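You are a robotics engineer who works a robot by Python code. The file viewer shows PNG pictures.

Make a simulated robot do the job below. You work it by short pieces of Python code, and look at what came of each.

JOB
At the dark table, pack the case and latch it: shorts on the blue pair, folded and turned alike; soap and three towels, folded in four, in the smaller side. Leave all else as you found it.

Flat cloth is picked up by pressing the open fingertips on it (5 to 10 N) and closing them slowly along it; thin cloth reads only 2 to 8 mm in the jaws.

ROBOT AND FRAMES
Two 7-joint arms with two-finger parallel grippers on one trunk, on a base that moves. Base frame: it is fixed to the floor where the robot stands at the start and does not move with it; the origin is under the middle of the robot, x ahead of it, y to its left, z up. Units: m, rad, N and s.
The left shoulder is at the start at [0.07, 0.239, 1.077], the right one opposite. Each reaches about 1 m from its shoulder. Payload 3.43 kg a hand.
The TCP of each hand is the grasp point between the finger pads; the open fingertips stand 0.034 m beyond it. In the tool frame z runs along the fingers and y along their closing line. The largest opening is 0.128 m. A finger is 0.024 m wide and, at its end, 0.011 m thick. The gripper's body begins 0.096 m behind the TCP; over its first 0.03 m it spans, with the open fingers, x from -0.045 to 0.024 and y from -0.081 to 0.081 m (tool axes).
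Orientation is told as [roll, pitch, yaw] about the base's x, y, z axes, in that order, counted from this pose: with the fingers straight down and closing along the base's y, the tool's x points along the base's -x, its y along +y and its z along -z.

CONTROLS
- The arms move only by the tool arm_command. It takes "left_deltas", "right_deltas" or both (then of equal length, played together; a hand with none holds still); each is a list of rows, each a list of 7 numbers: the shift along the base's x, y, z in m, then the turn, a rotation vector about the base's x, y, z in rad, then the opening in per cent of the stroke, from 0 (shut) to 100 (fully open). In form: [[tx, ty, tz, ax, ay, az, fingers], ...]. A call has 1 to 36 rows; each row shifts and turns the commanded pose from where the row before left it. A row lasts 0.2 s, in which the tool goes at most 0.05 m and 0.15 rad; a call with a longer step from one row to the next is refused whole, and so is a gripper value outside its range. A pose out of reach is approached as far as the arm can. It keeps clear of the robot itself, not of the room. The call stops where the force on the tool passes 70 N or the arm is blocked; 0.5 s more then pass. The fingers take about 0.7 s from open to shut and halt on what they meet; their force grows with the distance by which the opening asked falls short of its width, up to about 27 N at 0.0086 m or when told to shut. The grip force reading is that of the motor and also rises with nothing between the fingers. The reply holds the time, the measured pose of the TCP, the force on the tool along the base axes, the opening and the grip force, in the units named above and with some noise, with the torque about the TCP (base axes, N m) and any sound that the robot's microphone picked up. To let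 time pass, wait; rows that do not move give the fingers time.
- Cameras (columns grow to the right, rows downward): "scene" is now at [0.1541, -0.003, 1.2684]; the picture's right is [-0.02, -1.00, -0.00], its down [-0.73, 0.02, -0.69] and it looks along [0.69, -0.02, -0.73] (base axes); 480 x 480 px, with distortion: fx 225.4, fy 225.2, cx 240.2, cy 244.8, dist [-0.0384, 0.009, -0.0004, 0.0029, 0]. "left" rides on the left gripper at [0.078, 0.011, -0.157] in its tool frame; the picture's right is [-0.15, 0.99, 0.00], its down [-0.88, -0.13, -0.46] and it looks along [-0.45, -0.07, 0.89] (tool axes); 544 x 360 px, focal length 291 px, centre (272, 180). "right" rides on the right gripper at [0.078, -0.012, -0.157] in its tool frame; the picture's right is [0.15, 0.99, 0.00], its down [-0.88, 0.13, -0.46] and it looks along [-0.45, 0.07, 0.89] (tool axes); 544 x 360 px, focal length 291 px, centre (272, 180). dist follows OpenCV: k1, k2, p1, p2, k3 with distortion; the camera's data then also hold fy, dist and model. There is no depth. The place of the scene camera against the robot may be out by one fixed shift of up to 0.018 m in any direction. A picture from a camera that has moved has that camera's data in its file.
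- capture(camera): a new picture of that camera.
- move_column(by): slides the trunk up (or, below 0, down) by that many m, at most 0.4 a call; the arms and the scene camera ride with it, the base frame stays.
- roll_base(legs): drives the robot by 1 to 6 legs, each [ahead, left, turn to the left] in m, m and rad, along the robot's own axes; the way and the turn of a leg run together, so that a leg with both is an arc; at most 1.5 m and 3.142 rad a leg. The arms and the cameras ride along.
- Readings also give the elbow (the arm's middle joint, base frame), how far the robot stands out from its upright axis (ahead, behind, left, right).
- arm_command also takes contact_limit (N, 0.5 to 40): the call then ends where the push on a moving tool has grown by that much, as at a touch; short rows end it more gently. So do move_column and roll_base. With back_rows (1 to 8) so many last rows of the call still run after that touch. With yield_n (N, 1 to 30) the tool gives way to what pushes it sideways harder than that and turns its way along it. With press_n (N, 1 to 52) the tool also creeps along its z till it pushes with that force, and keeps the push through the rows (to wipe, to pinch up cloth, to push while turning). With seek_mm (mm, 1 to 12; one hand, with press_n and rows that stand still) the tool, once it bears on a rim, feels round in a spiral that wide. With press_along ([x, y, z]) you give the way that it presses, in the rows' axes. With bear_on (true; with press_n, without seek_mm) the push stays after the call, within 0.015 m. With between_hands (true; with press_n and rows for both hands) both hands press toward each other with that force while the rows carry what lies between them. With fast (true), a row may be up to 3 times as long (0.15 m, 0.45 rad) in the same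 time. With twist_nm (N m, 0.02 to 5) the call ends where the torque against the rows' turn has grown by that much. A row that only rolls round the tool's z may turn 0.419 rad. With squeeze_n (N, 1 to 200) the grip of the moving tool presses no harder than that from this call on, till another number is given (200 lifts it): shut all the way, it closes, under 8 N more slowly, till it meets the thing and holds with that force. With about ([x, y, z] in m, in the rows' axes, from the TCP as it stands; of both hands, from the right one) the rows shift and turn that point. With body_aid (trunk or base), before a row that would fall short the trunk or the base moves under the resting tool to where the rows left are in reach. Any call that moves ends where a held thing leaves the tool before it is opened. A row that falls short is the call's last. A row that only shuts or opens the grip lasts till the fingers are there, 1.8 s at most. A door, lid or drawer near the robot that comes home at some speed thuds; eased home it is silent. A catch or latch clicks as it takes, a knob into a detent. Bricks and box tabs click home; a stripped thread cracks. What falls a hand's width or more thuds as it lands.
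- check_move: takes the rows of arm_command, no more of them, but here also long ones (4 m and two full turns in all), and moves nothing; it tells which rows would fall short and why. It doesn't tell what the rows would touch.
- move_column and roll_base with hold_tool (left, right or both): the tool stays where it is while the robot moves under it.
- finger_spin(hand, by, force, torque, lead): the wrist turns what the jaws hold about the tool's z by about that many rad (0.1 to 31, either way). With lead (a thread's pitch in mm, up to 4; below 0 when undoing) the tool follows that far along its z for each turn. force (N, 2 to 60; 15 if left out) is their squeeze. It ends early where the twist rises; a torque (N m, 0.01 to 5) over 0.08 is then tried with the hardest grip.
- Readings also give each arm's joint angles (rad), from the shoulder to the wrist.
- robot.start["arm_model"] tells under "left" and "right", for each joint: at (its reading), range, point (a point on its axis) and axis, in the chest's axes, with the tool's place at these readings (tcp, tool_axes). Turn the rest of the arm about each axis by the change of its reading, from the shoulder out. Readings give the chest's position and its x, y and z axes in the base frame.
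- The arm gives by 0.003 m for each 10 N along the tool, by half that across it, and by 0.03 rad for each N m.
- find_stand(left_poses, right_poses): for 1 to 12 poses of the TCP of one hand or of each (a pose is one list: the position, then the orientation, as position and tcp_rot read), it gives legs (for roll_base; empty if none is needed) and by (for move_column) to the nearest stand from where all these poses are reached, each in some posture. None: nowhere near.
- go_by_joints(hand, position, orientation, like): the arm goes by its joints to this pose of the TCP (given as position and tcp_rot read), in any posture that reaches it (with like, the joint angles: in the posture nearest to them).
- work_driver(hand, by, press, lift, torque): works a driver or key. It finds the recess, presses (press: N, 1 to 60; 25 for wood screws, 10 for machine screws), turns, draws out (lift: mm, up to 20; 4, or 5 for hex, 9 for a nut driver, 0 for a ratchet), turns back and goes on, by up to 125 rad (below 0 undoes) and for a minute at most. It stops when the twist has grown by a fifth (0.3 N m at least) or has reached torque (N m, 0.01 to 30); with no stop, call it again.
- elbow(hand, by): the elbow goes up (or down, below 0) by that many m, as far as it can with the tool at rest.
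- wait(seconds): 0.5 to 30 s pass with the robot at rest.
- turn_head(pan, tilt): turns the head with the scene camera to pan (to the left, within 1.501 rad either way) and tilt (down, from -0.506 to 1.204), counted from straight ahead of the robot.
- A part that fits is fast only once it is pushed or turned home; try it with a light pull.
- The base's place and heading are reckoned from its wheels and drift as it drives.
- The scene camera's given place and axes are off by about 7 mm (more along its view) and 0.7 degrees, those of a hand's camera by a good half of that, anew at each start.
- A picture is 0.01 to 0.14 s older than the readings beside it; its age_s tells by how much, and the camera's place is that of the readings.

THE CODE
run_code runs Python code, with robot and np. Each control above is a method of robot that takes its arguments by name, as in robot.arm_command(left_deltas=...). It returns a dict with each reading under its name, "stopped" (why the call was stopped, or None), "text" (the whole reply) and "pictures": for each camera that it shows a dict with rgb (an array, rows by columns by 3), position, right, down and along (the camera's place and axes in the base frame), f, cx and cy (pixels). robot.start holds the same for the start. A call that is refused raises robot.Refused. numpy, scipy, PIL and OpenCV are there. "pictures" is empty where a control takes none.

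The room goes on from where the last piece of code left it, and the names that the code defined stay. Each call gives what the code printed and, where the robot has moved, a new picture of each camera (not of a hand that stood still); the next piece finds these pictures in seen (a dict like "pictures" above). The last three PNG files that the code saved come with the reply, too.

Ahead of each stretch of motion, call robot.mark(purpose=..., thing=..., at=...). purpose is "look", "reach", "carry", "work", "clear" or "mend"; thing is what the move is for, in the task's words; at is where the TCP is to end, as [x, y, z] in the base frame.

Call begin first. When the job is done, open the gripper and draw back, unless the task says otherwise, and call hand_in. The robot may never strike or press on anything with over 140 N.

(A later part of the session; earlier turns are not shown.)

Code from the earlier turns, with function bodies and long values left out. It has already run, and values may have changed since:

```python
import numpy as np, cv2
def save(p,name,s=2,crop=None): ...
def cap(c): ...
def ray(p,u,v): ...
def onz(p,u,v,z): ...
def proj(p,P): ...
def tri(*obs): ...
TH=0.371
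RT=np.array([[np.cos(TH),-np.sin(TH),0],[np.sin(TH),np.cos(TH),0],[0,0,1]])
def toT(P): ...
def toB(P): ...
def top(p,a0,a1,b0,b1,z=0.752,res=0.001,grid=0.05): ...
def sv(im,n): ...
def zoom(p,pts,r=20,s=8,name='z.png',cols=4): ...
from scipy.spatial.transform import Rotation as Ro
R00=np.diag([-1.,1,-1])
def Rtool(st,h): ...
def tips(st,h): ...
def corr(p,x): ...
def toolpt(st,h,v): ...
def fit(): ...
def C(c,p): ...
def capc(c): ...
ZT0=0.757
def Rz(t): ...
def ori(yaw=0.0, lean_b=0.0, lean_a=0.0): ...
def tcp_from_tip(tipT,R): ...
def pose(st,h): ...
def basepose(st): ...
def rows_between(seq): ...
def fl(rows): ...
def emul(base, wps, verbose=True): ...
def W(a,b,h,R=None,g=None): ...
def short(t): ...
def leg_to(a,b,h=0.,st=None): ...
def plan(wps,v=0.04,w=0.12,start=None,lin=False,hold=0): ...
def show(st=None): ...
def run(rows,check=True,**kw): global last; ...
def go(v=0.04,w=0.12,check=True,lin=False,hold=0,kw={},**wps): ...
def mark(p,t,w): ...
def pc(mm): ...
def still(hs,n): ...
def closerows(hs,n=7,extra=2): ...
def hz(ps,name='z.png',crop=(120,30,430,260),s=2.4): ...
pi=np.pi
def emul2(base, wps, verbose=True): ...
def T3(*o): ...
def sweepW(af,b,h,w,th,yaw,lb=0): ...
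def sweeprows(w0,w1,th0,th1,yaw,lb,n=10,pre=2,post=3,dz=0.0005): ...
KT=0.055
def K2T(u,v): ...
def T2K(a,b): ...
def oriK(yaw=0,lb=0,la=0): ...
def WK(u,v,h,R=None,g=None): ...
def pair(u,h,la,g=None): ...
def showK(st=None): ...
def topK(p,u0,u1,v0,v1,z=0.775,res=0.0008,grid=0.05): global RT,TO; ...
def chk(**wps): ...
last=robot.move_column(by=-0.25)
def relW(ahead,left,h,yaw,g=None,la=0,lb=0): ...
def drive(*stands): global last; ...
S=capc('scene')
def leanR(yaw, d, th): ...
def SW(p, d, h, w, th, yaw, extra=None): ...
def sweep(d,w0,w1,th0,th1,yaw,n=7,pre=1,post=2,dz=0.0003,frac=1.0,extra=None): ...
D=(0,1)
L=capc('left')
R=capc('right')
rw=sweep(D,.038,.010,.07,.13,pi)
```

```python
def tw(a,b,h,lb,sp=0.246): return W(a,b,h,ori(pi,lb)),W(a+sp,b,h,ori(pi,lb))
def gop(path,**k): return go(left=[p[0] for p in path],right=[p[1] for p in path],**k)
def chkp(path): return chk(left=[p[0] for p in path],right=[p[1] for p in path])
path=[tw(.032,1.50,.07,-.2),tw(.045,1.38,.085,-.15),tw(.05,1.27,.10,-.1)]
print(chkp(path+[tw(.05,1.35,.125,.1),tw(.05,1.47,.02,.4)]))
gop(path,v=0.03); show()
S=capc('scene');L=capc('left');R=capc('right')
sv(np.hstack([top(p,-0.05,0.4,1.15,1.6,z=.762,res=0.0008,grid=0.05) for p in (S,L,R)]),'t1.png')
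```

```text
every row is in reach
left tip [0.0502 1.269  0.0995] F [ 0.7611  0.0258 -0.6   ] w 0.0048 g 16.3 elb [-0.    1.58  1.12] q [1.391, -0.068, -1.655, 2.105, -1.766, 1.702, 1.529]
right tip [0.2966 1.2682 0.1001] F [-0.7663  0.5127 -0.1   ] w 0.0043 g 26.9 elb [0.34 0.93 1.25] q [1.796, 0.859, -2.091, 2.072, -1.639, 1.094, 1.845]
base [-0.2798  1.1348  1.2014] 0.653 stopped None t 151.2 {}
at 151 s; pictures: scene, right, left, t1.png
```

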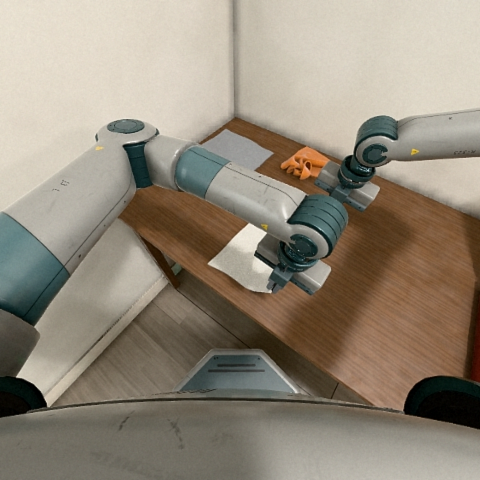

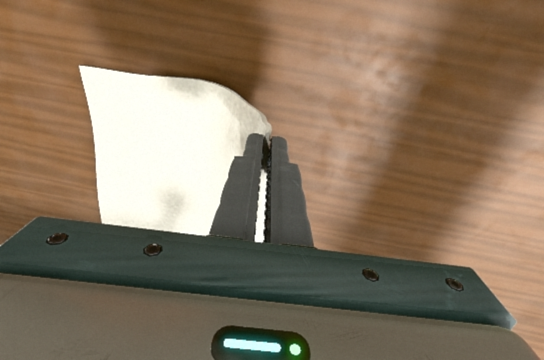

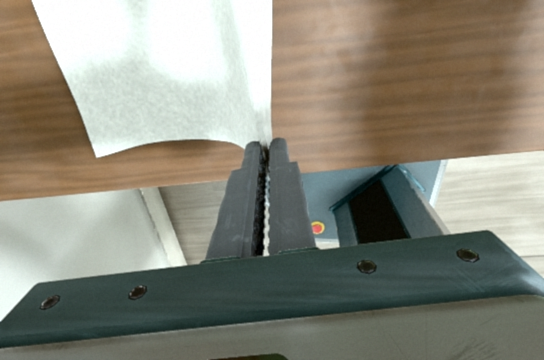

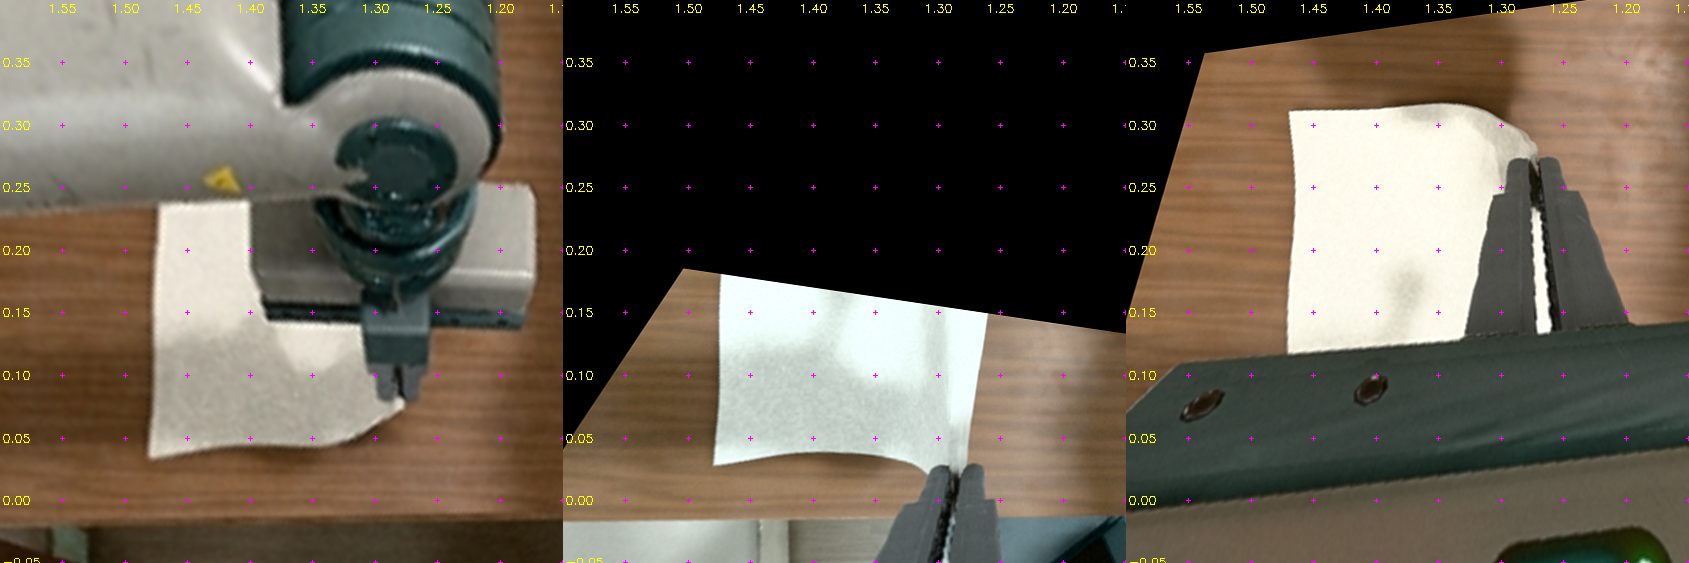

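```python
def tw2(pl,pr,h,lb,g=None): return W(*pl,h,ori(pi,lb),g),W(*pr,h,ori(pi,lb),g)
path=[tw2((.049,1.335),(.295,1.33),.115,.1),tw2((.047,1.41),(.294,1.403),.065,.35),tw2((.047,1.452),(.293,1.444),.02,.55)]
gop(path,v=0.02); show()
S=capc('scene');L=capc('left');R=capc('right')
sv(np.hstack([top(p,-0.02,0.35,1.25,1.55,z=.764,res=0.0005,grid=0.02) for p in (S,L,R)]),'t1.png')
```

```text
left tip [0.0462 1.4528 0.0202] F [-0.5334 -0.5436 -0.3   ] w 0.0043 g 26.6 elb [-0.26  1.75  1.04] q [1.082, 0.642, -1.442, 1.897, -1.524, 1.243, 0.494]
right tip [0.2927 1.4454 0.0201] F [-2.0194 -0.502  -0.6   ] w 0.0041 g 27.4 elb [0.23 1.28 1.15] q [1.497, -0.033, -2.138, 0.859, -1.281, 1.648, 1.497]
base [-0.2798  1.1348  1.2022] 0.653 stopped None t 155.4 {}
at 155 s; pictures: scene, right, left, t1.png
```

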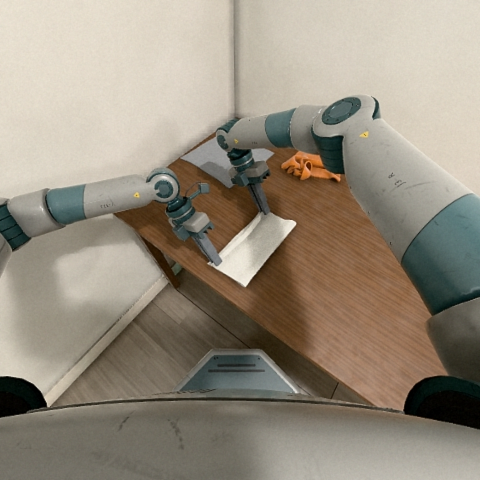

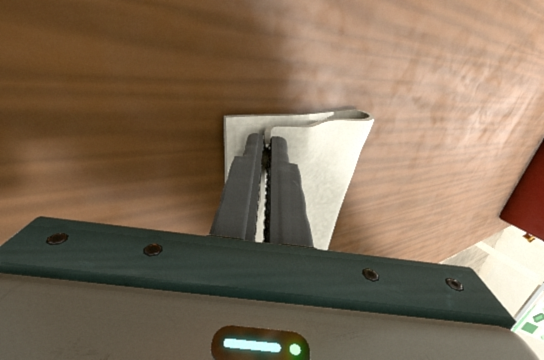

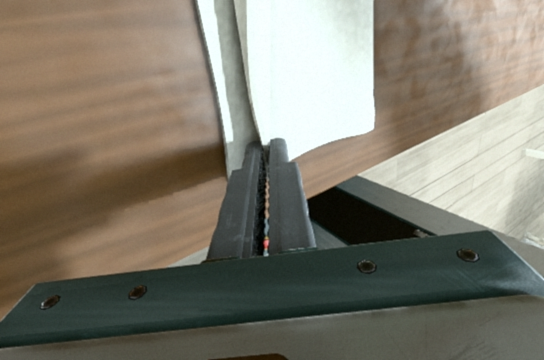

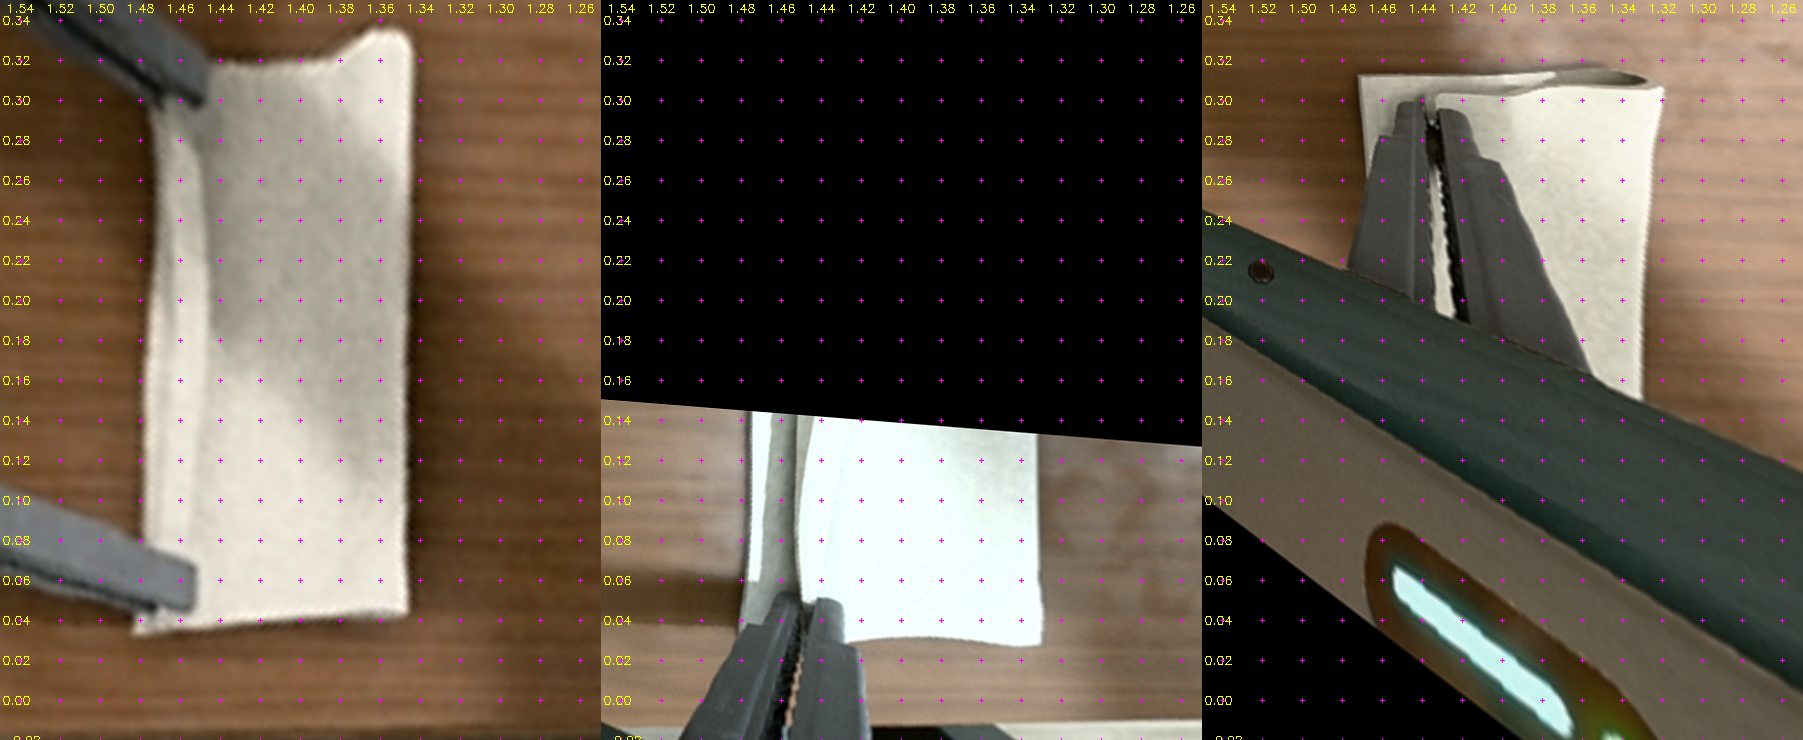

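```python
mark('clear','white towel',W(.1,1.46,0.15))
gop([tw2((.047,1.452),(.293,1.444),.022,.55,pc(20))],hold=2)
gop([tw2((.047,1.48),(.293,1.472),.035,.5),tw2((.07,1.48),(.30,1.46),.13,.2,pc(36))],v=0.022); show()
S=capc('scene');L=capc('left');R=capc('right')
sv(np.hstack([top(p,-0.02,0.35,1.25,1.55,z=.764,res=0.0005,grid=0.02) for p in (S,L,R)]),'t1.png')
```

```text
extra {'left_mean force': [-0.53, -0.6, -0.45], 'right_mean force': [-1.37, -0.91, -0.09]}
left tip [0.0709 1.4803 0.13  ] F [-0.2796  0.1088  0.1   ] w 0.0364 g 0.0 elb [-0.19  1.75  1.13] q [1.382, 0.536, -1.466, 2.019, -1.578, 1.506, 0.824]
right tip [0.2998 1.4597 0.1298] F [-0.6473 -0.2847 -1.    ] w 0.036 g 0.0 elb [0.3  1.19 1.26] q [1.747, 0.237, -2.023, 1.346, -1.278, 1.412, 1.665]
base [-0.2798  1.1348  1.2022] 0.654 stopped None t 157.8 {}
at 158 s; pictures: scene, right, left, t1.png
```

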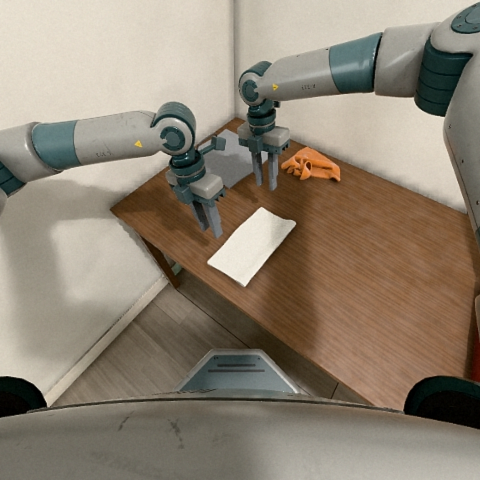

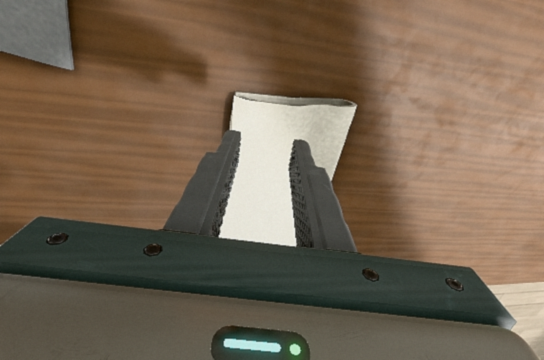

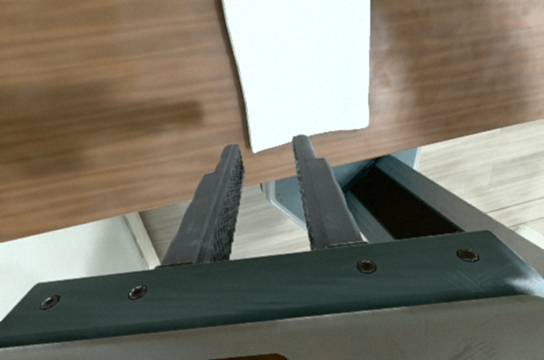

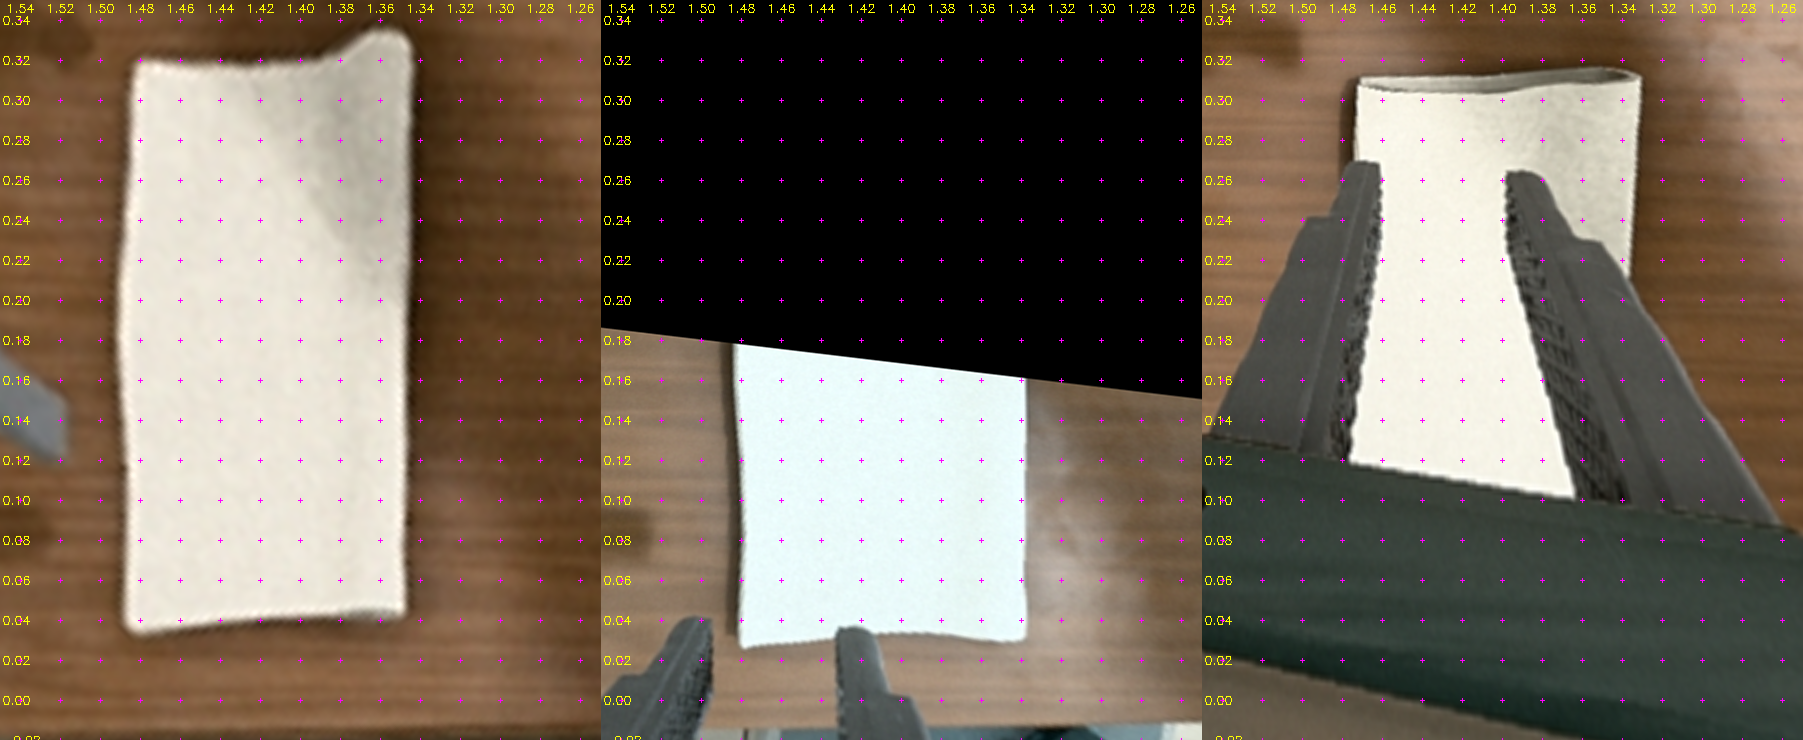

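```python
mark('reach','white towel',W(.29,1.402,0))
DF=(-1,0)
go(v=0.03,w=0.14,left=[W(.0,1.53,.2,ori(pi,0)),W(-.02,1.55,.22,ori(pi,0))],right=[W(.30,1.42,.09,ori(pi+1.0,0.05)),SW((.317,1.402),DF,.04,.046,.11,-pi/2)]); show()
R=capc('right')
sv(top(R,.24,.36,1.32,1.50,z=.764,res=.0003,grid=.02),'t1.png')
```

```text
left tip [-0.0205  1.5505  0.22  ] F [ 0.5954 -0.1243 -0.5   ] w 0.0364 g 0.1 elb [-0.26  1.79  1.21] q [1.578, 0.733, -1.428, 2.271, -1.475, 1.681, 0.888]
right tip [0.2946 1.4015 0.0432] F [0.3884 0.1708 0.    ] w 0.0442 g 0.1 elb [0.34 1.08 1.2 ] q [1.583, 0.506, -1.95, 1.595, -1.461, 1.176, 0.133]
base [-0.2798  1.1348  1.2018] 0.653 stopped None t 161.5 {}
at 161 s; pictures: scene, right, left, t1.png
```

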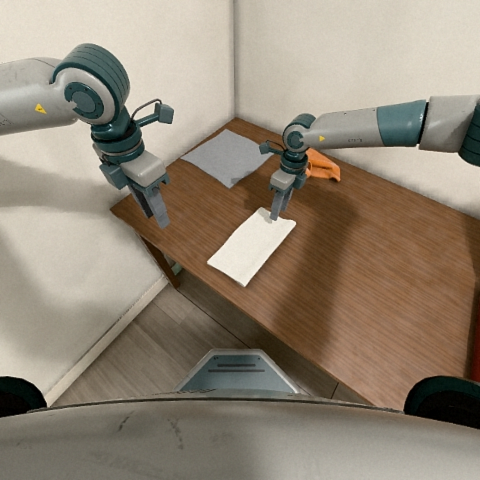

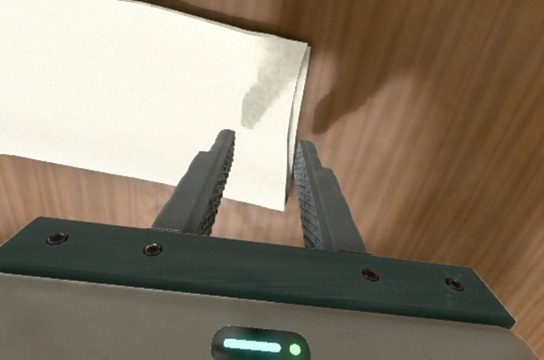

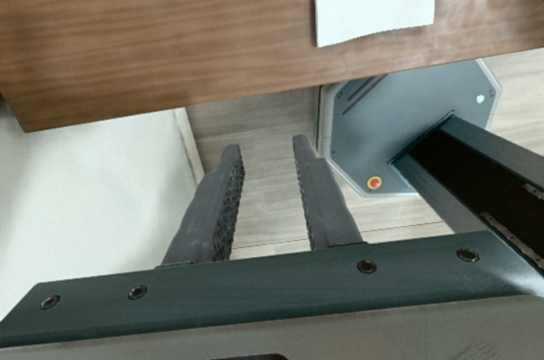

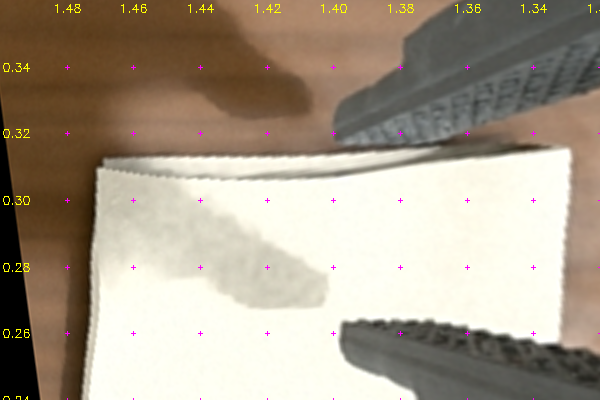

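```python
go(v=0.02,right=[SW((.320,1.404),DF,.008,.048,.11,-pi/2)])
mark('work','white towel',W(.28,1.404,0))
run(still(['right'],5),check=False,press_n=7); show(); print(np.array(last['right_moment'])@RT)
run({'right':sweep(DF,.048,.014,.11,.19,-pi/2,n=8,post=3)},check=False,press_n=7); show()
mark('carry','white towel',WK(.32,-.46,.03))
go(v=0.02,right=[W(.265,1.404,.07,ori(-pi/2,0,.1))]); show()
R=capc('right');S=capc('scene'); hz([R]); save(S,'z1.png',6,(190,160,330,300))
```

```text
extra {'left_mean force': [0.57, -0.22, -0.37], 'right_mean force': [0.37, -0.01, 3.93]}
left tip [-0.0207  1.5506  0.2198] F [ 0.4297 -0.2745 -0.6   ] w 0.0364 g 0.1 elb [-0.26  1.79  1.21] q [1.578, 0.735, -1.428, 2.271, -1.475, 1.681, 0.887]
right tip [0.296  1.4038 0.0067] F [ 0.7249 -0.0674  7.1   ] w 0.0483 g 0.0 elb [0.34 1.09 1.17] q [1.524, 0.483, -1.96, 1.543, -1.494, 1.141, 0.106]
base [-0.2797  1.1348  1.2018] 0.653 stopped None t 163.6 {}
[-0.1025 -0.1533  0.01  ]
extra {'left_mean force': [0.56, -0.16, -0.39], 'right_mean force': [2.37, 0.47, 8.35]}
left tip [-0.0208  1.5504  0.22  ] F [ 0.9268  0.1759 -0.5   ] w 0.0364 g 0.0 elb [-0.26  1.79  1.21] q [1.578, 0.735, -1.428, 2.271, -1.475, 1.681, 0.887]
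right tip [0.2797 1.4052 0.0089] F [ 2.1591 -0.518   7.    ] w 0.0085 g 21.8 elb [0.34 1.09 1.16] q [1.499, 0.49, -1.925, 1.522, -1.415, 1.157, 0.049]
base [-0.2798  1.1348  1.2018] 0.653 stopped None t 166.5 {}
left tip [-0.0208  1.5507  0.2201] F [ 0.2278 -0.5178 -0.2   ] w 0.0364 g 0.1 elb [-0.26  1.79  1.21] q [1.578, 0.735, -1.428, 2.271, -1.475, 1.682, 0.887]
right tip [0.2639 1.4026 0.0666] F [-0.2226 -0.0207 -0.6   ] w 0.007 g 17.7 elb [0.34 1.09 1.21] q [1.613, 0.501, -1.929, 1.691, -1.473, 1.211, 0.232]
base [-0.2798  1.1348  1.2017] 0.653 stopped None t 167.8 {}
at 168 s; pictures: scene, right, z.png, z1.png
```

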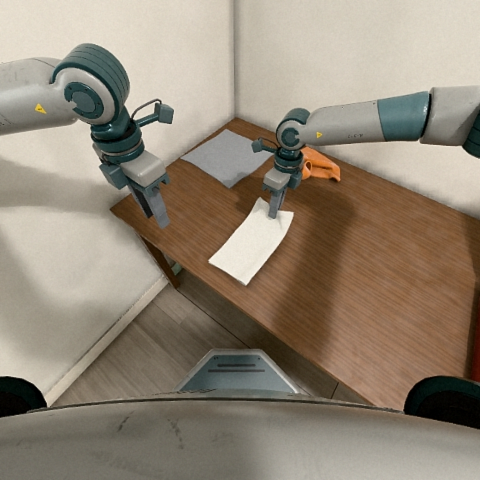

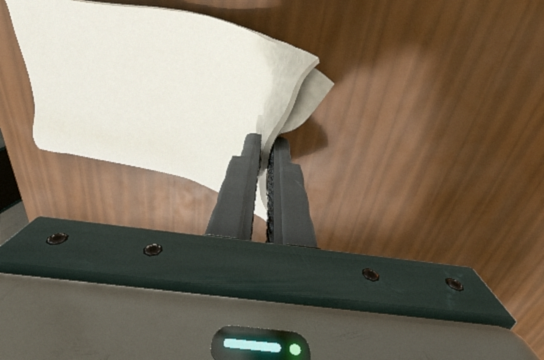

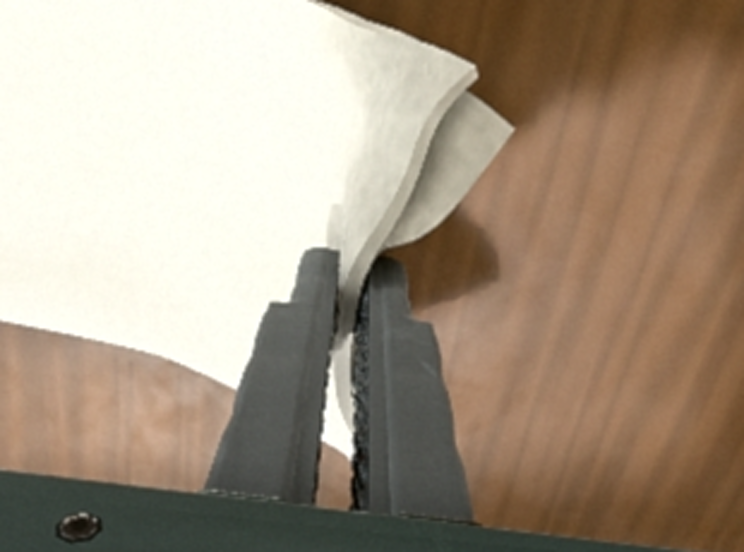

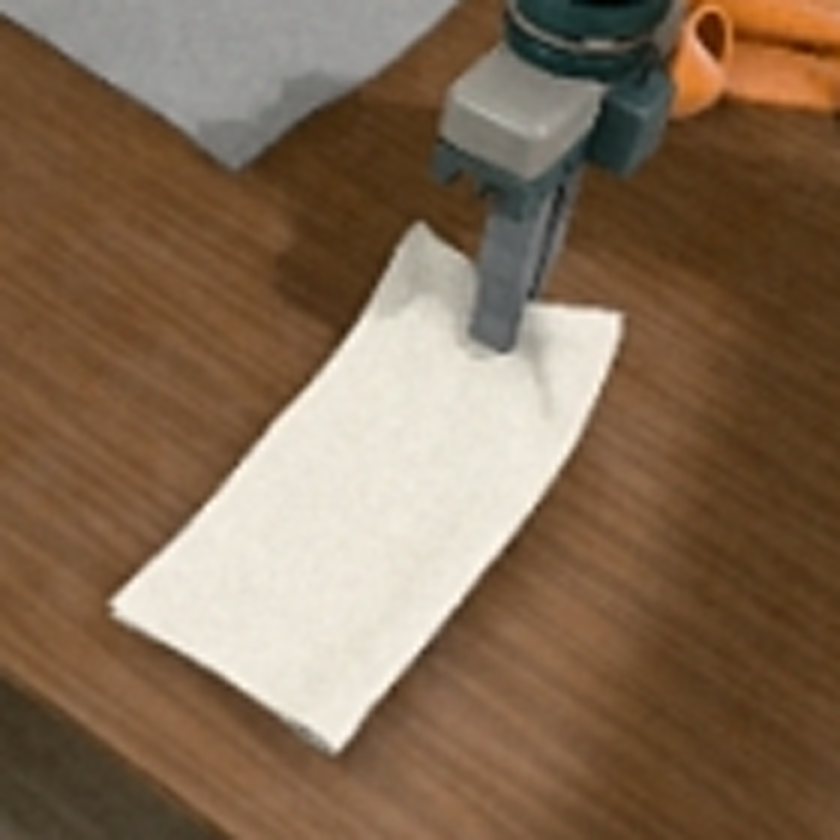

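```python
go(v=0.035,right=[W(.2,1.39,.22,ori(-pi/2,0,0)),relW(.53,-.2,.375,-pi/2,la=-.1)]); show()
drive((-0.28,0.85,0.1),(*K2T(-0.32,-0.26),KT)); show(); showK()
R=capc('right');S=capc('scene');L=capc('left'); save(S,'z1.png',4,(200,80,440,350))
```

```text
left tip [-0.0205  1.5508  0.2197] F [ 0.0518  0.409  -1.    ] w 0.0364 g 0.0 elb [-0.26  1.79  1.21] q [1.576, 0.733, -1.428, 2.269, -1.477, 1.681, 0.885]
right tip [0.2627 1.2985 0.3746] F [-0.3572  0.4609 -0.4   ] w 0.007 g 17.3 elb [0.32 0.95 1.36] q [2.084, 0.761, -1.672, 2.005, -1.22, 1.613, -0.328]
base [-0.2798  1.1348  1.2022] 0.653 stopped None t 170.8 {}
left tip [0.2024 0.6945 0.2201] F [ 0.8388 -0.3263  0.1   ] w 0.0364 g 0.0 elb [0.13 1.02 1.21] q [1.576, 0.733, -1.428, 2.269, -1.477, 1.681, 0.885]
right tip [0.2989 0.3276 0.3745] F [-0.0983  0.5747 -0.5   ] w 0.007 g 17.4 elb [0.15 0.01 1.36] q [2.084, 0.759, -1.672, 2.005, -1.222, 1.613, -0.332]
base [-0.2407  0.4951  1.2022] 0.067 stopped None t 175.1 {}
left K [ 0.1404 -0.0773] 0.2201
right K [ 0.2166 -0.449 ] 0.3745
at 175 s; pictures: scene, right, left, z1.png
```

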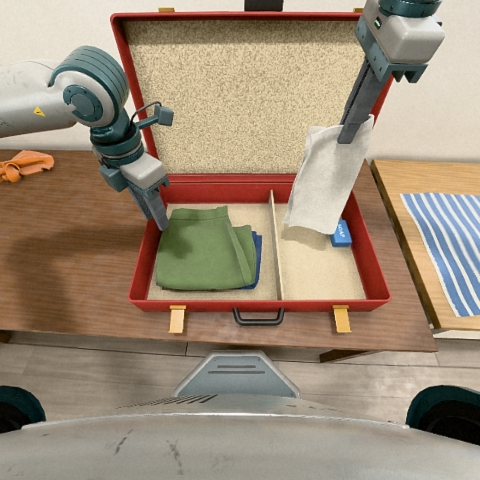

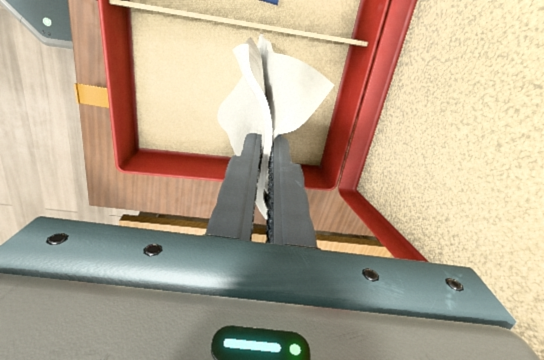

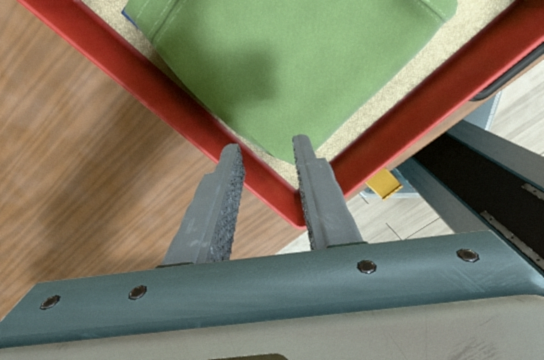

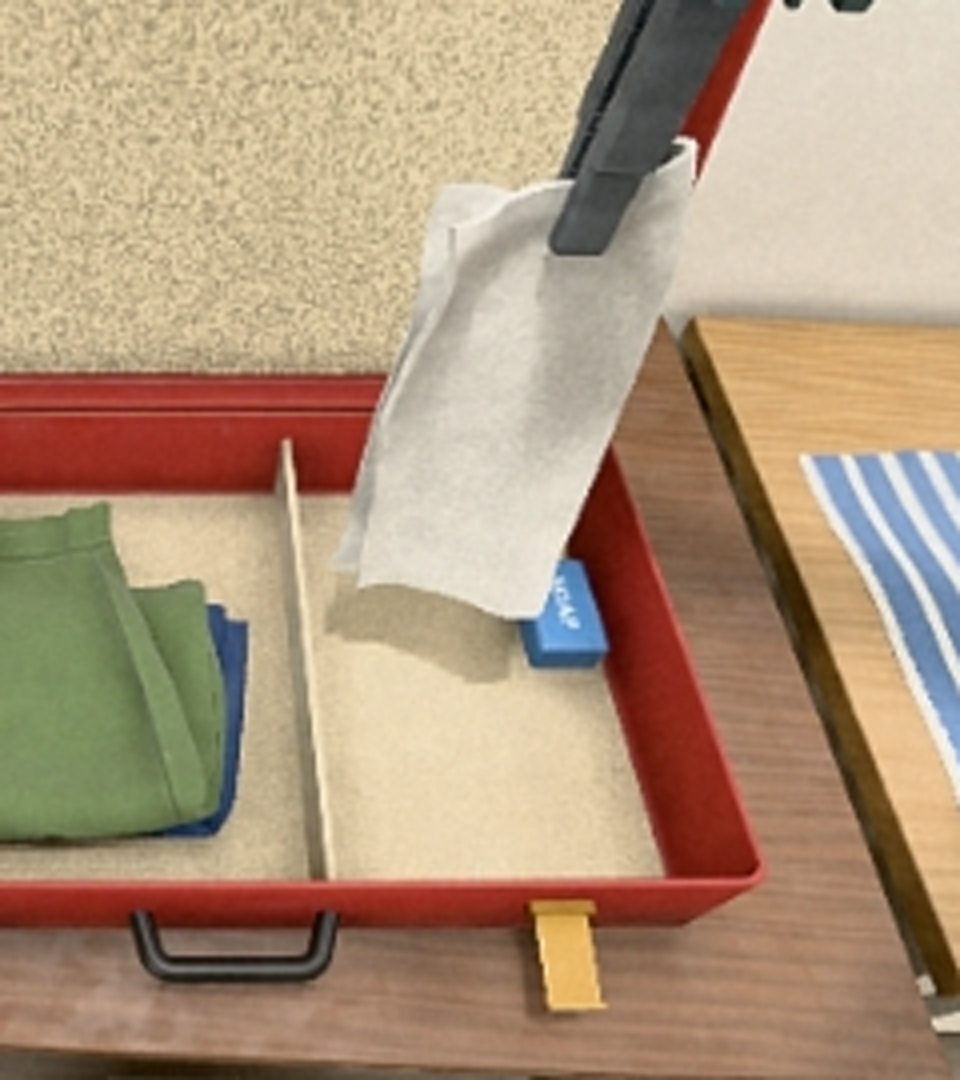

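```python
def K3(*o):
    X,e=tri(*o); t=toT(X); return np.r_[T2K(*t[:2]),t[2]-ZT0],e
print(K3((S,289.8,226),(R,251,37)),K3((S,283.3,222.3),(R,262,34)))
t=toT(onz(S,335.5,234.3,.757+.135)); print('right corner',T2K(*t[:2]))
sv(np.hstack([topK(p,-0.05,0.45,-0.68,-0.3,z=z,res=0.0007) for p,z in ((S,.767),(R,.767),(S,.852))]),'t2.png')
```

```text
(array([ 0.2037, -0.3937,  0.1207]), [0.006, 0.006]) (array([ 0.2202, -0.3833,  0.1134]), [0.0012, 0.0012])
right corner [ 0.1664 -0.5121]
at 175 s; pictures: t2.png
```

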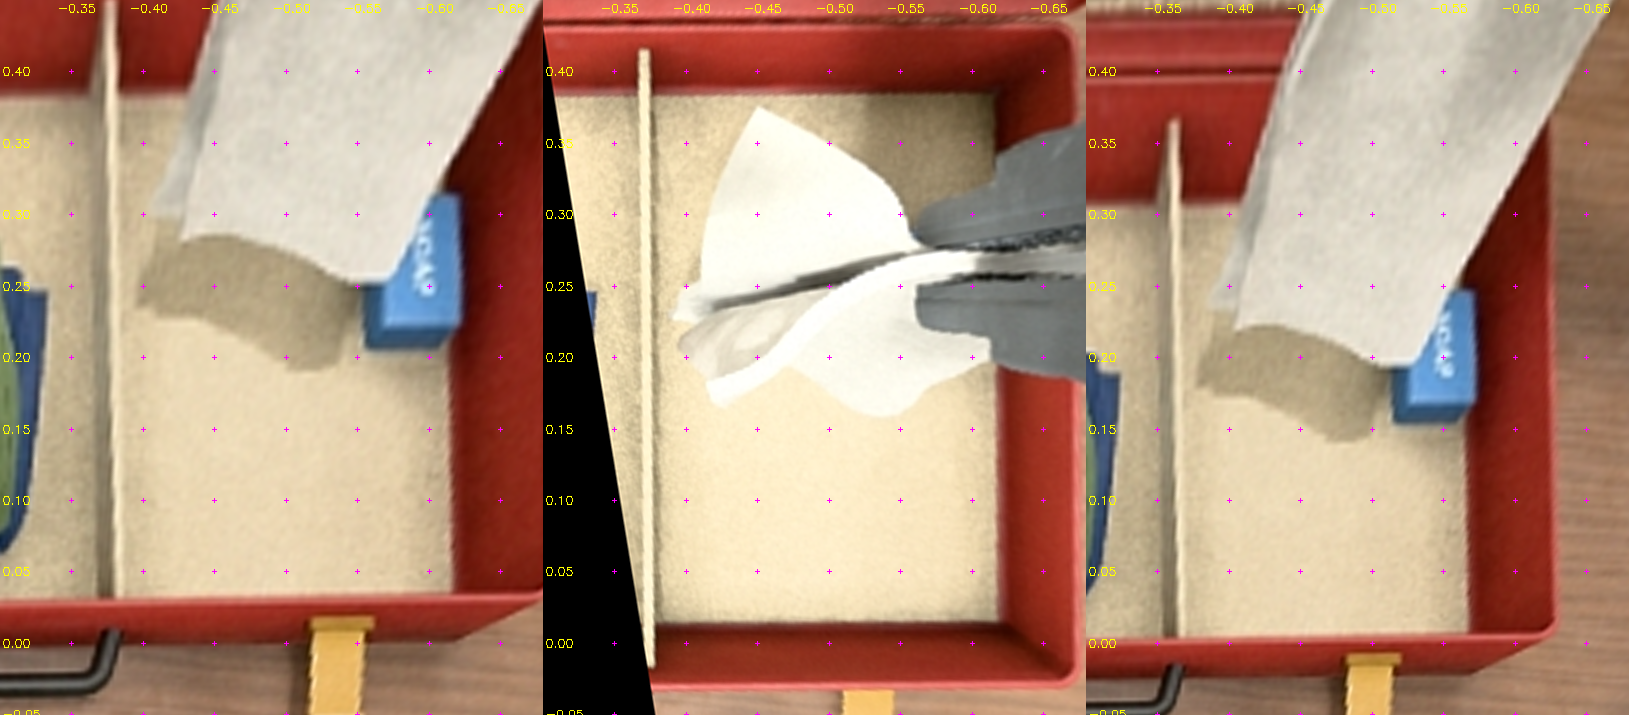

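```python
def RK(u,v,h,dy=0,la=0,g=None): return WK(u,v,h,oriK(-pi/2+dy,0,la),g)
go(v=0.025,right=[RK(.31,-.463,.34,.15,-.05),RK(.36,-.465,.275,.25,0),RK(.325,-.465,.24,.15,-.1),RK(.24,-.463,.19,0,-.15),RK(.185,-.463,.14,0,-.15)]); show()
R=capc('right');S=capc('scene')
sv(np.hstack([topK(p,0.05,0.42,-0.66,-0.34,z=z,res=0.0005,grid=.02) for p,z in ((S,.771),(R,.771))]),'t2.png')
```

```text
left tip [0.2022 0.6951 0.22  ] F [ 0.7042  0.1553 -0.2   ] w 0.0364 g 0.1 elb [0.13 1.02 1.21] q [1.574, 0.735, -1.429, 2.271, -1.478, 1.681, 0.885]
right tip [0.2679 0.3123 0.1401] F [0.4609 0.3572 0.    ] w 0.007 g 17.2 elb [ 0.17 -0.02  1.24] q [1.71, 0.845, -1.868, 2.293, -1.787, 1.347, -0.084]
base [-0.2407  0.4951  1.203 ] 0.067 stopped None t 182.2 {}
at 182 s; pictures: scene, right, t2.png
```

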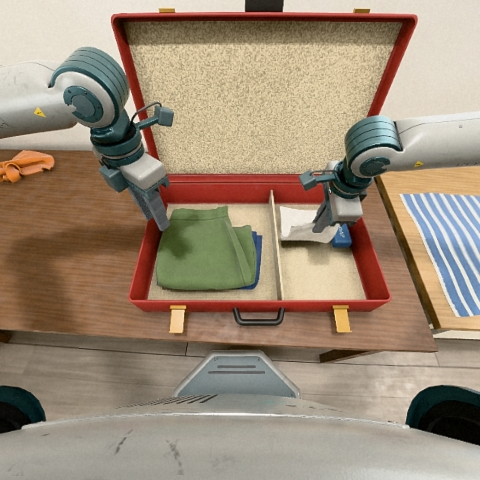

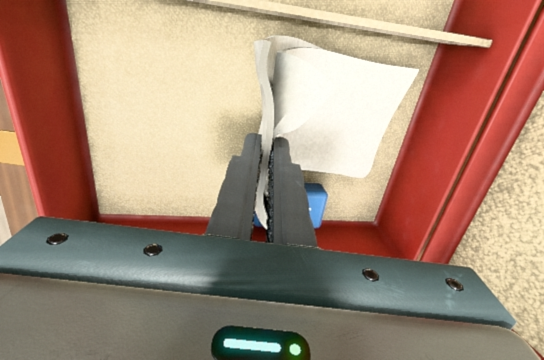

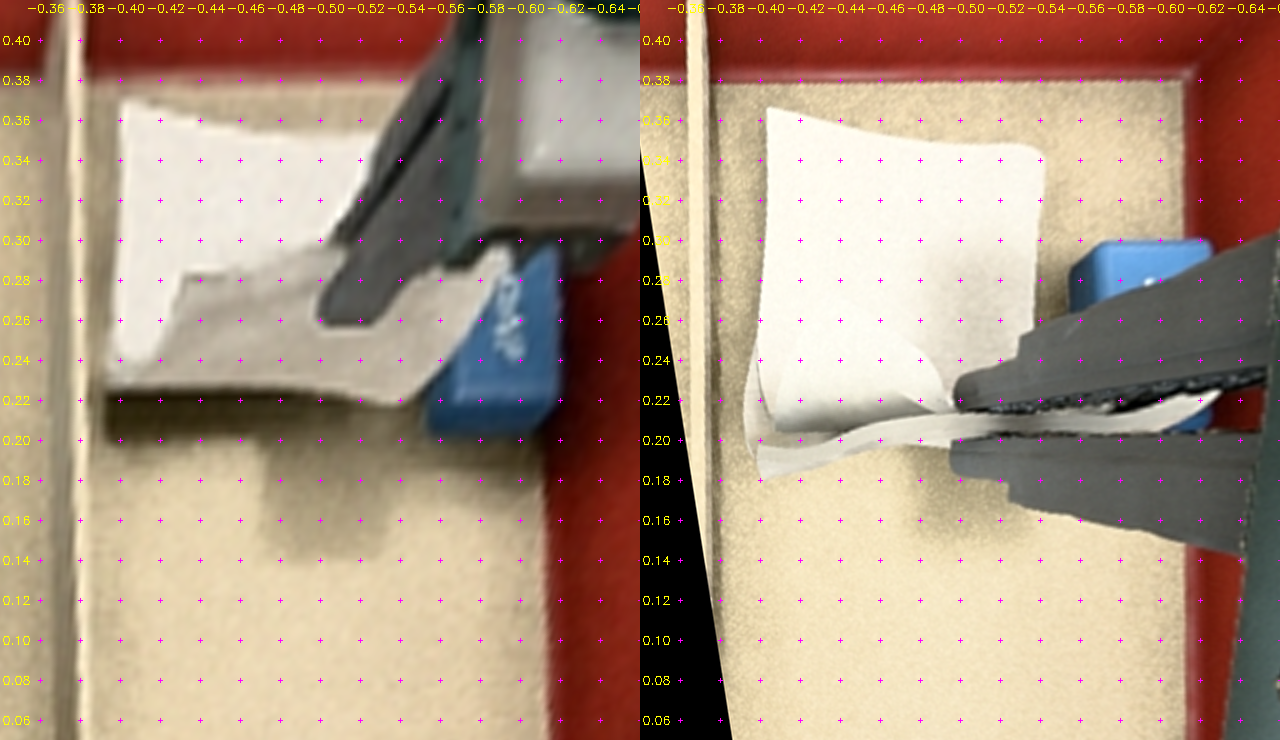

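```python
go(v=0.018,right=[RK(.225,-.466,.128,0,-.05),RK(.295,-.469,.092,0,.08),RK(.325,-.471,.058,0,.12),RK(.317,-.471,.032,0,.12)]); show()
R=capc('right');S=capc('scene')
sv(np.hstack([topK(p,0.12,0.42,-0.66,-0.34,z=z,res=0.0005,grid=.02) for p,z in ((S,.78),(R,.78))]),'t2.png'); hz([R],crop=(100,0,450,260))
```

```text
left tip [0.202  0.6954 0.2201] F [0.6473 0.2847 0.1   ] w 0.0364 g 0.0 elb [0.13 1.02 1.21] q [1.576, 0.735, -1.428, 2.272, -1.478, 1.681, 0.887]
right tip [0.4    0.3118 0.0324] F [0.6835 0.3779 1.4   ] w 0.007 g 17.0 elb [0.23 0.07 1.17] q [1.51, 0.613, -1.864, 1.518, -1.51, 1.309, -0.672]
base [-0.2407  0.4951  1.2028] 0.067 stopped None t 185.3 {}
at 185 s; pictures: scene, right, t2.png, z.png
```

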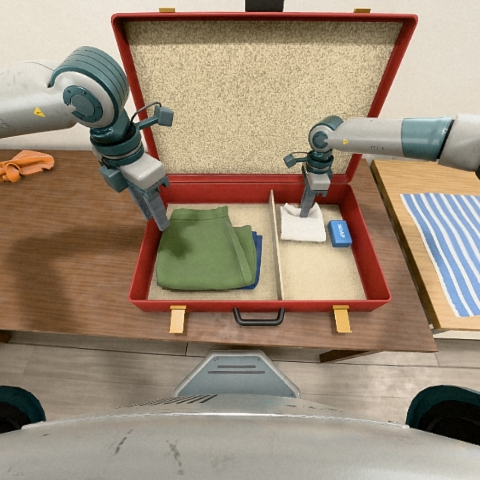

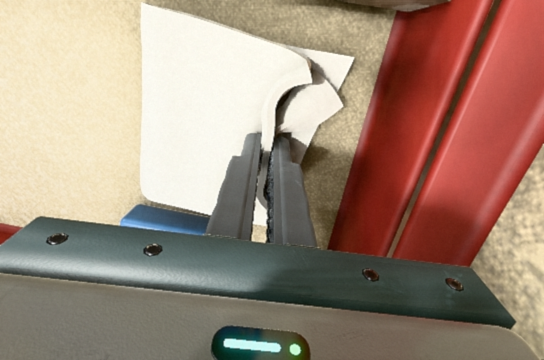

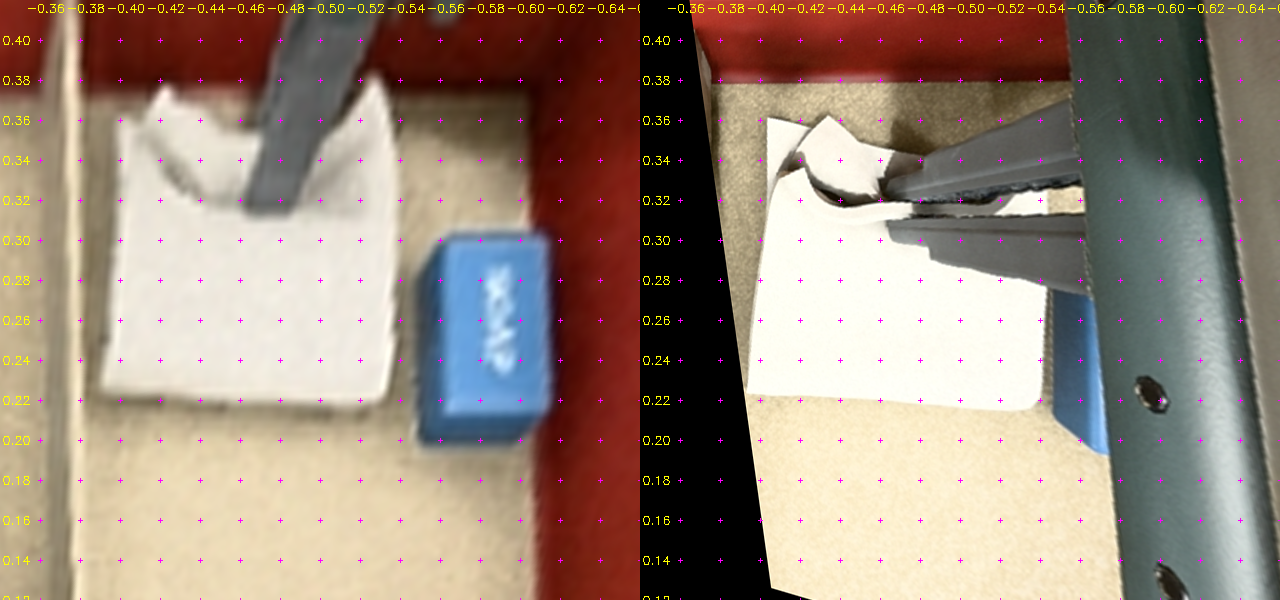

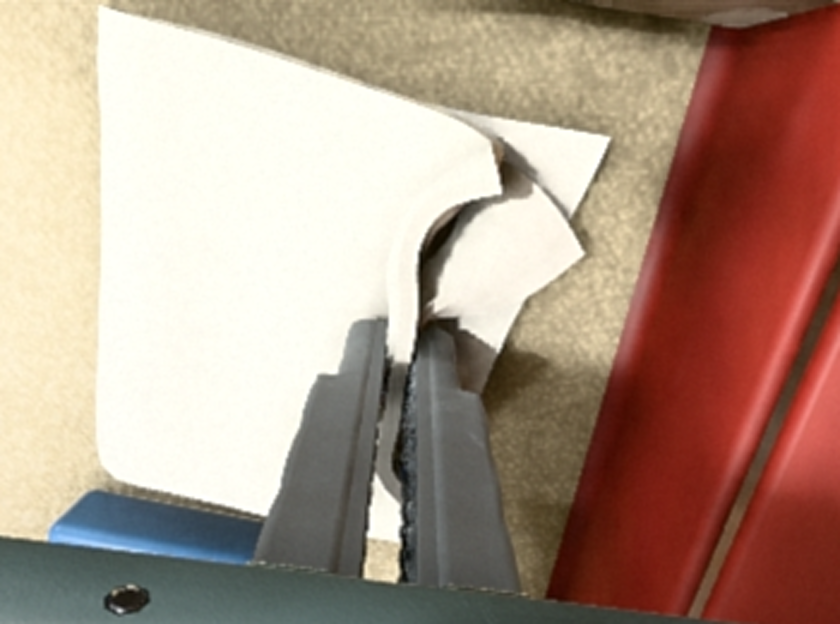

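```python
mark('clear','white towel',RK(.25,-.45,.2))
go(right=[RK(.326,-.471,.036,0,.06,pc(40))],hold=2)
go(v=0.025,right=[RK(.328,-.471,.085,0,0),RK(.27,-.46,.2,0,0)]); show()
R=capc('right');S=capc('scene')
sv(np.hstack([topK(p,0.12,0.42,-0.66,-0.34,z=z,res=0.0005,grid=.02) for p,z in ((S,.78),(R,.78))]),'t2.png'); hz([R],crop=(100,0,450,260))
```

```text
extra {'left_mean force': [0.56, 0.55, -0.04], 'right_mean force': [-0.38, 0.4, -0.08]}
left tip [0.2023 0.6954 0.22  ] F [ 0.4246  0.264  -0.7   ] w 0.0364 g 0.1 elb [0.13 1.02 1.21] q [1.578, 0.735, -1.428, 2.271, -1.475, 1.681, 0.887]
right tip [0.3531 0.3197 0.2   ] F [-0.3158  0.0156 -0.1   ] w 0.0399 g 0.1 elb [0.19 0.02 1.27] q [1.792, 0.735, -1.806, 1.883, -1.443, 1.436, -0.436]
base [-0.2407  0.4951  1.202 ] 0.067 stopped None t 188.3 {}
at 188 s; pictures: scene, right, t2.png, z.png
```

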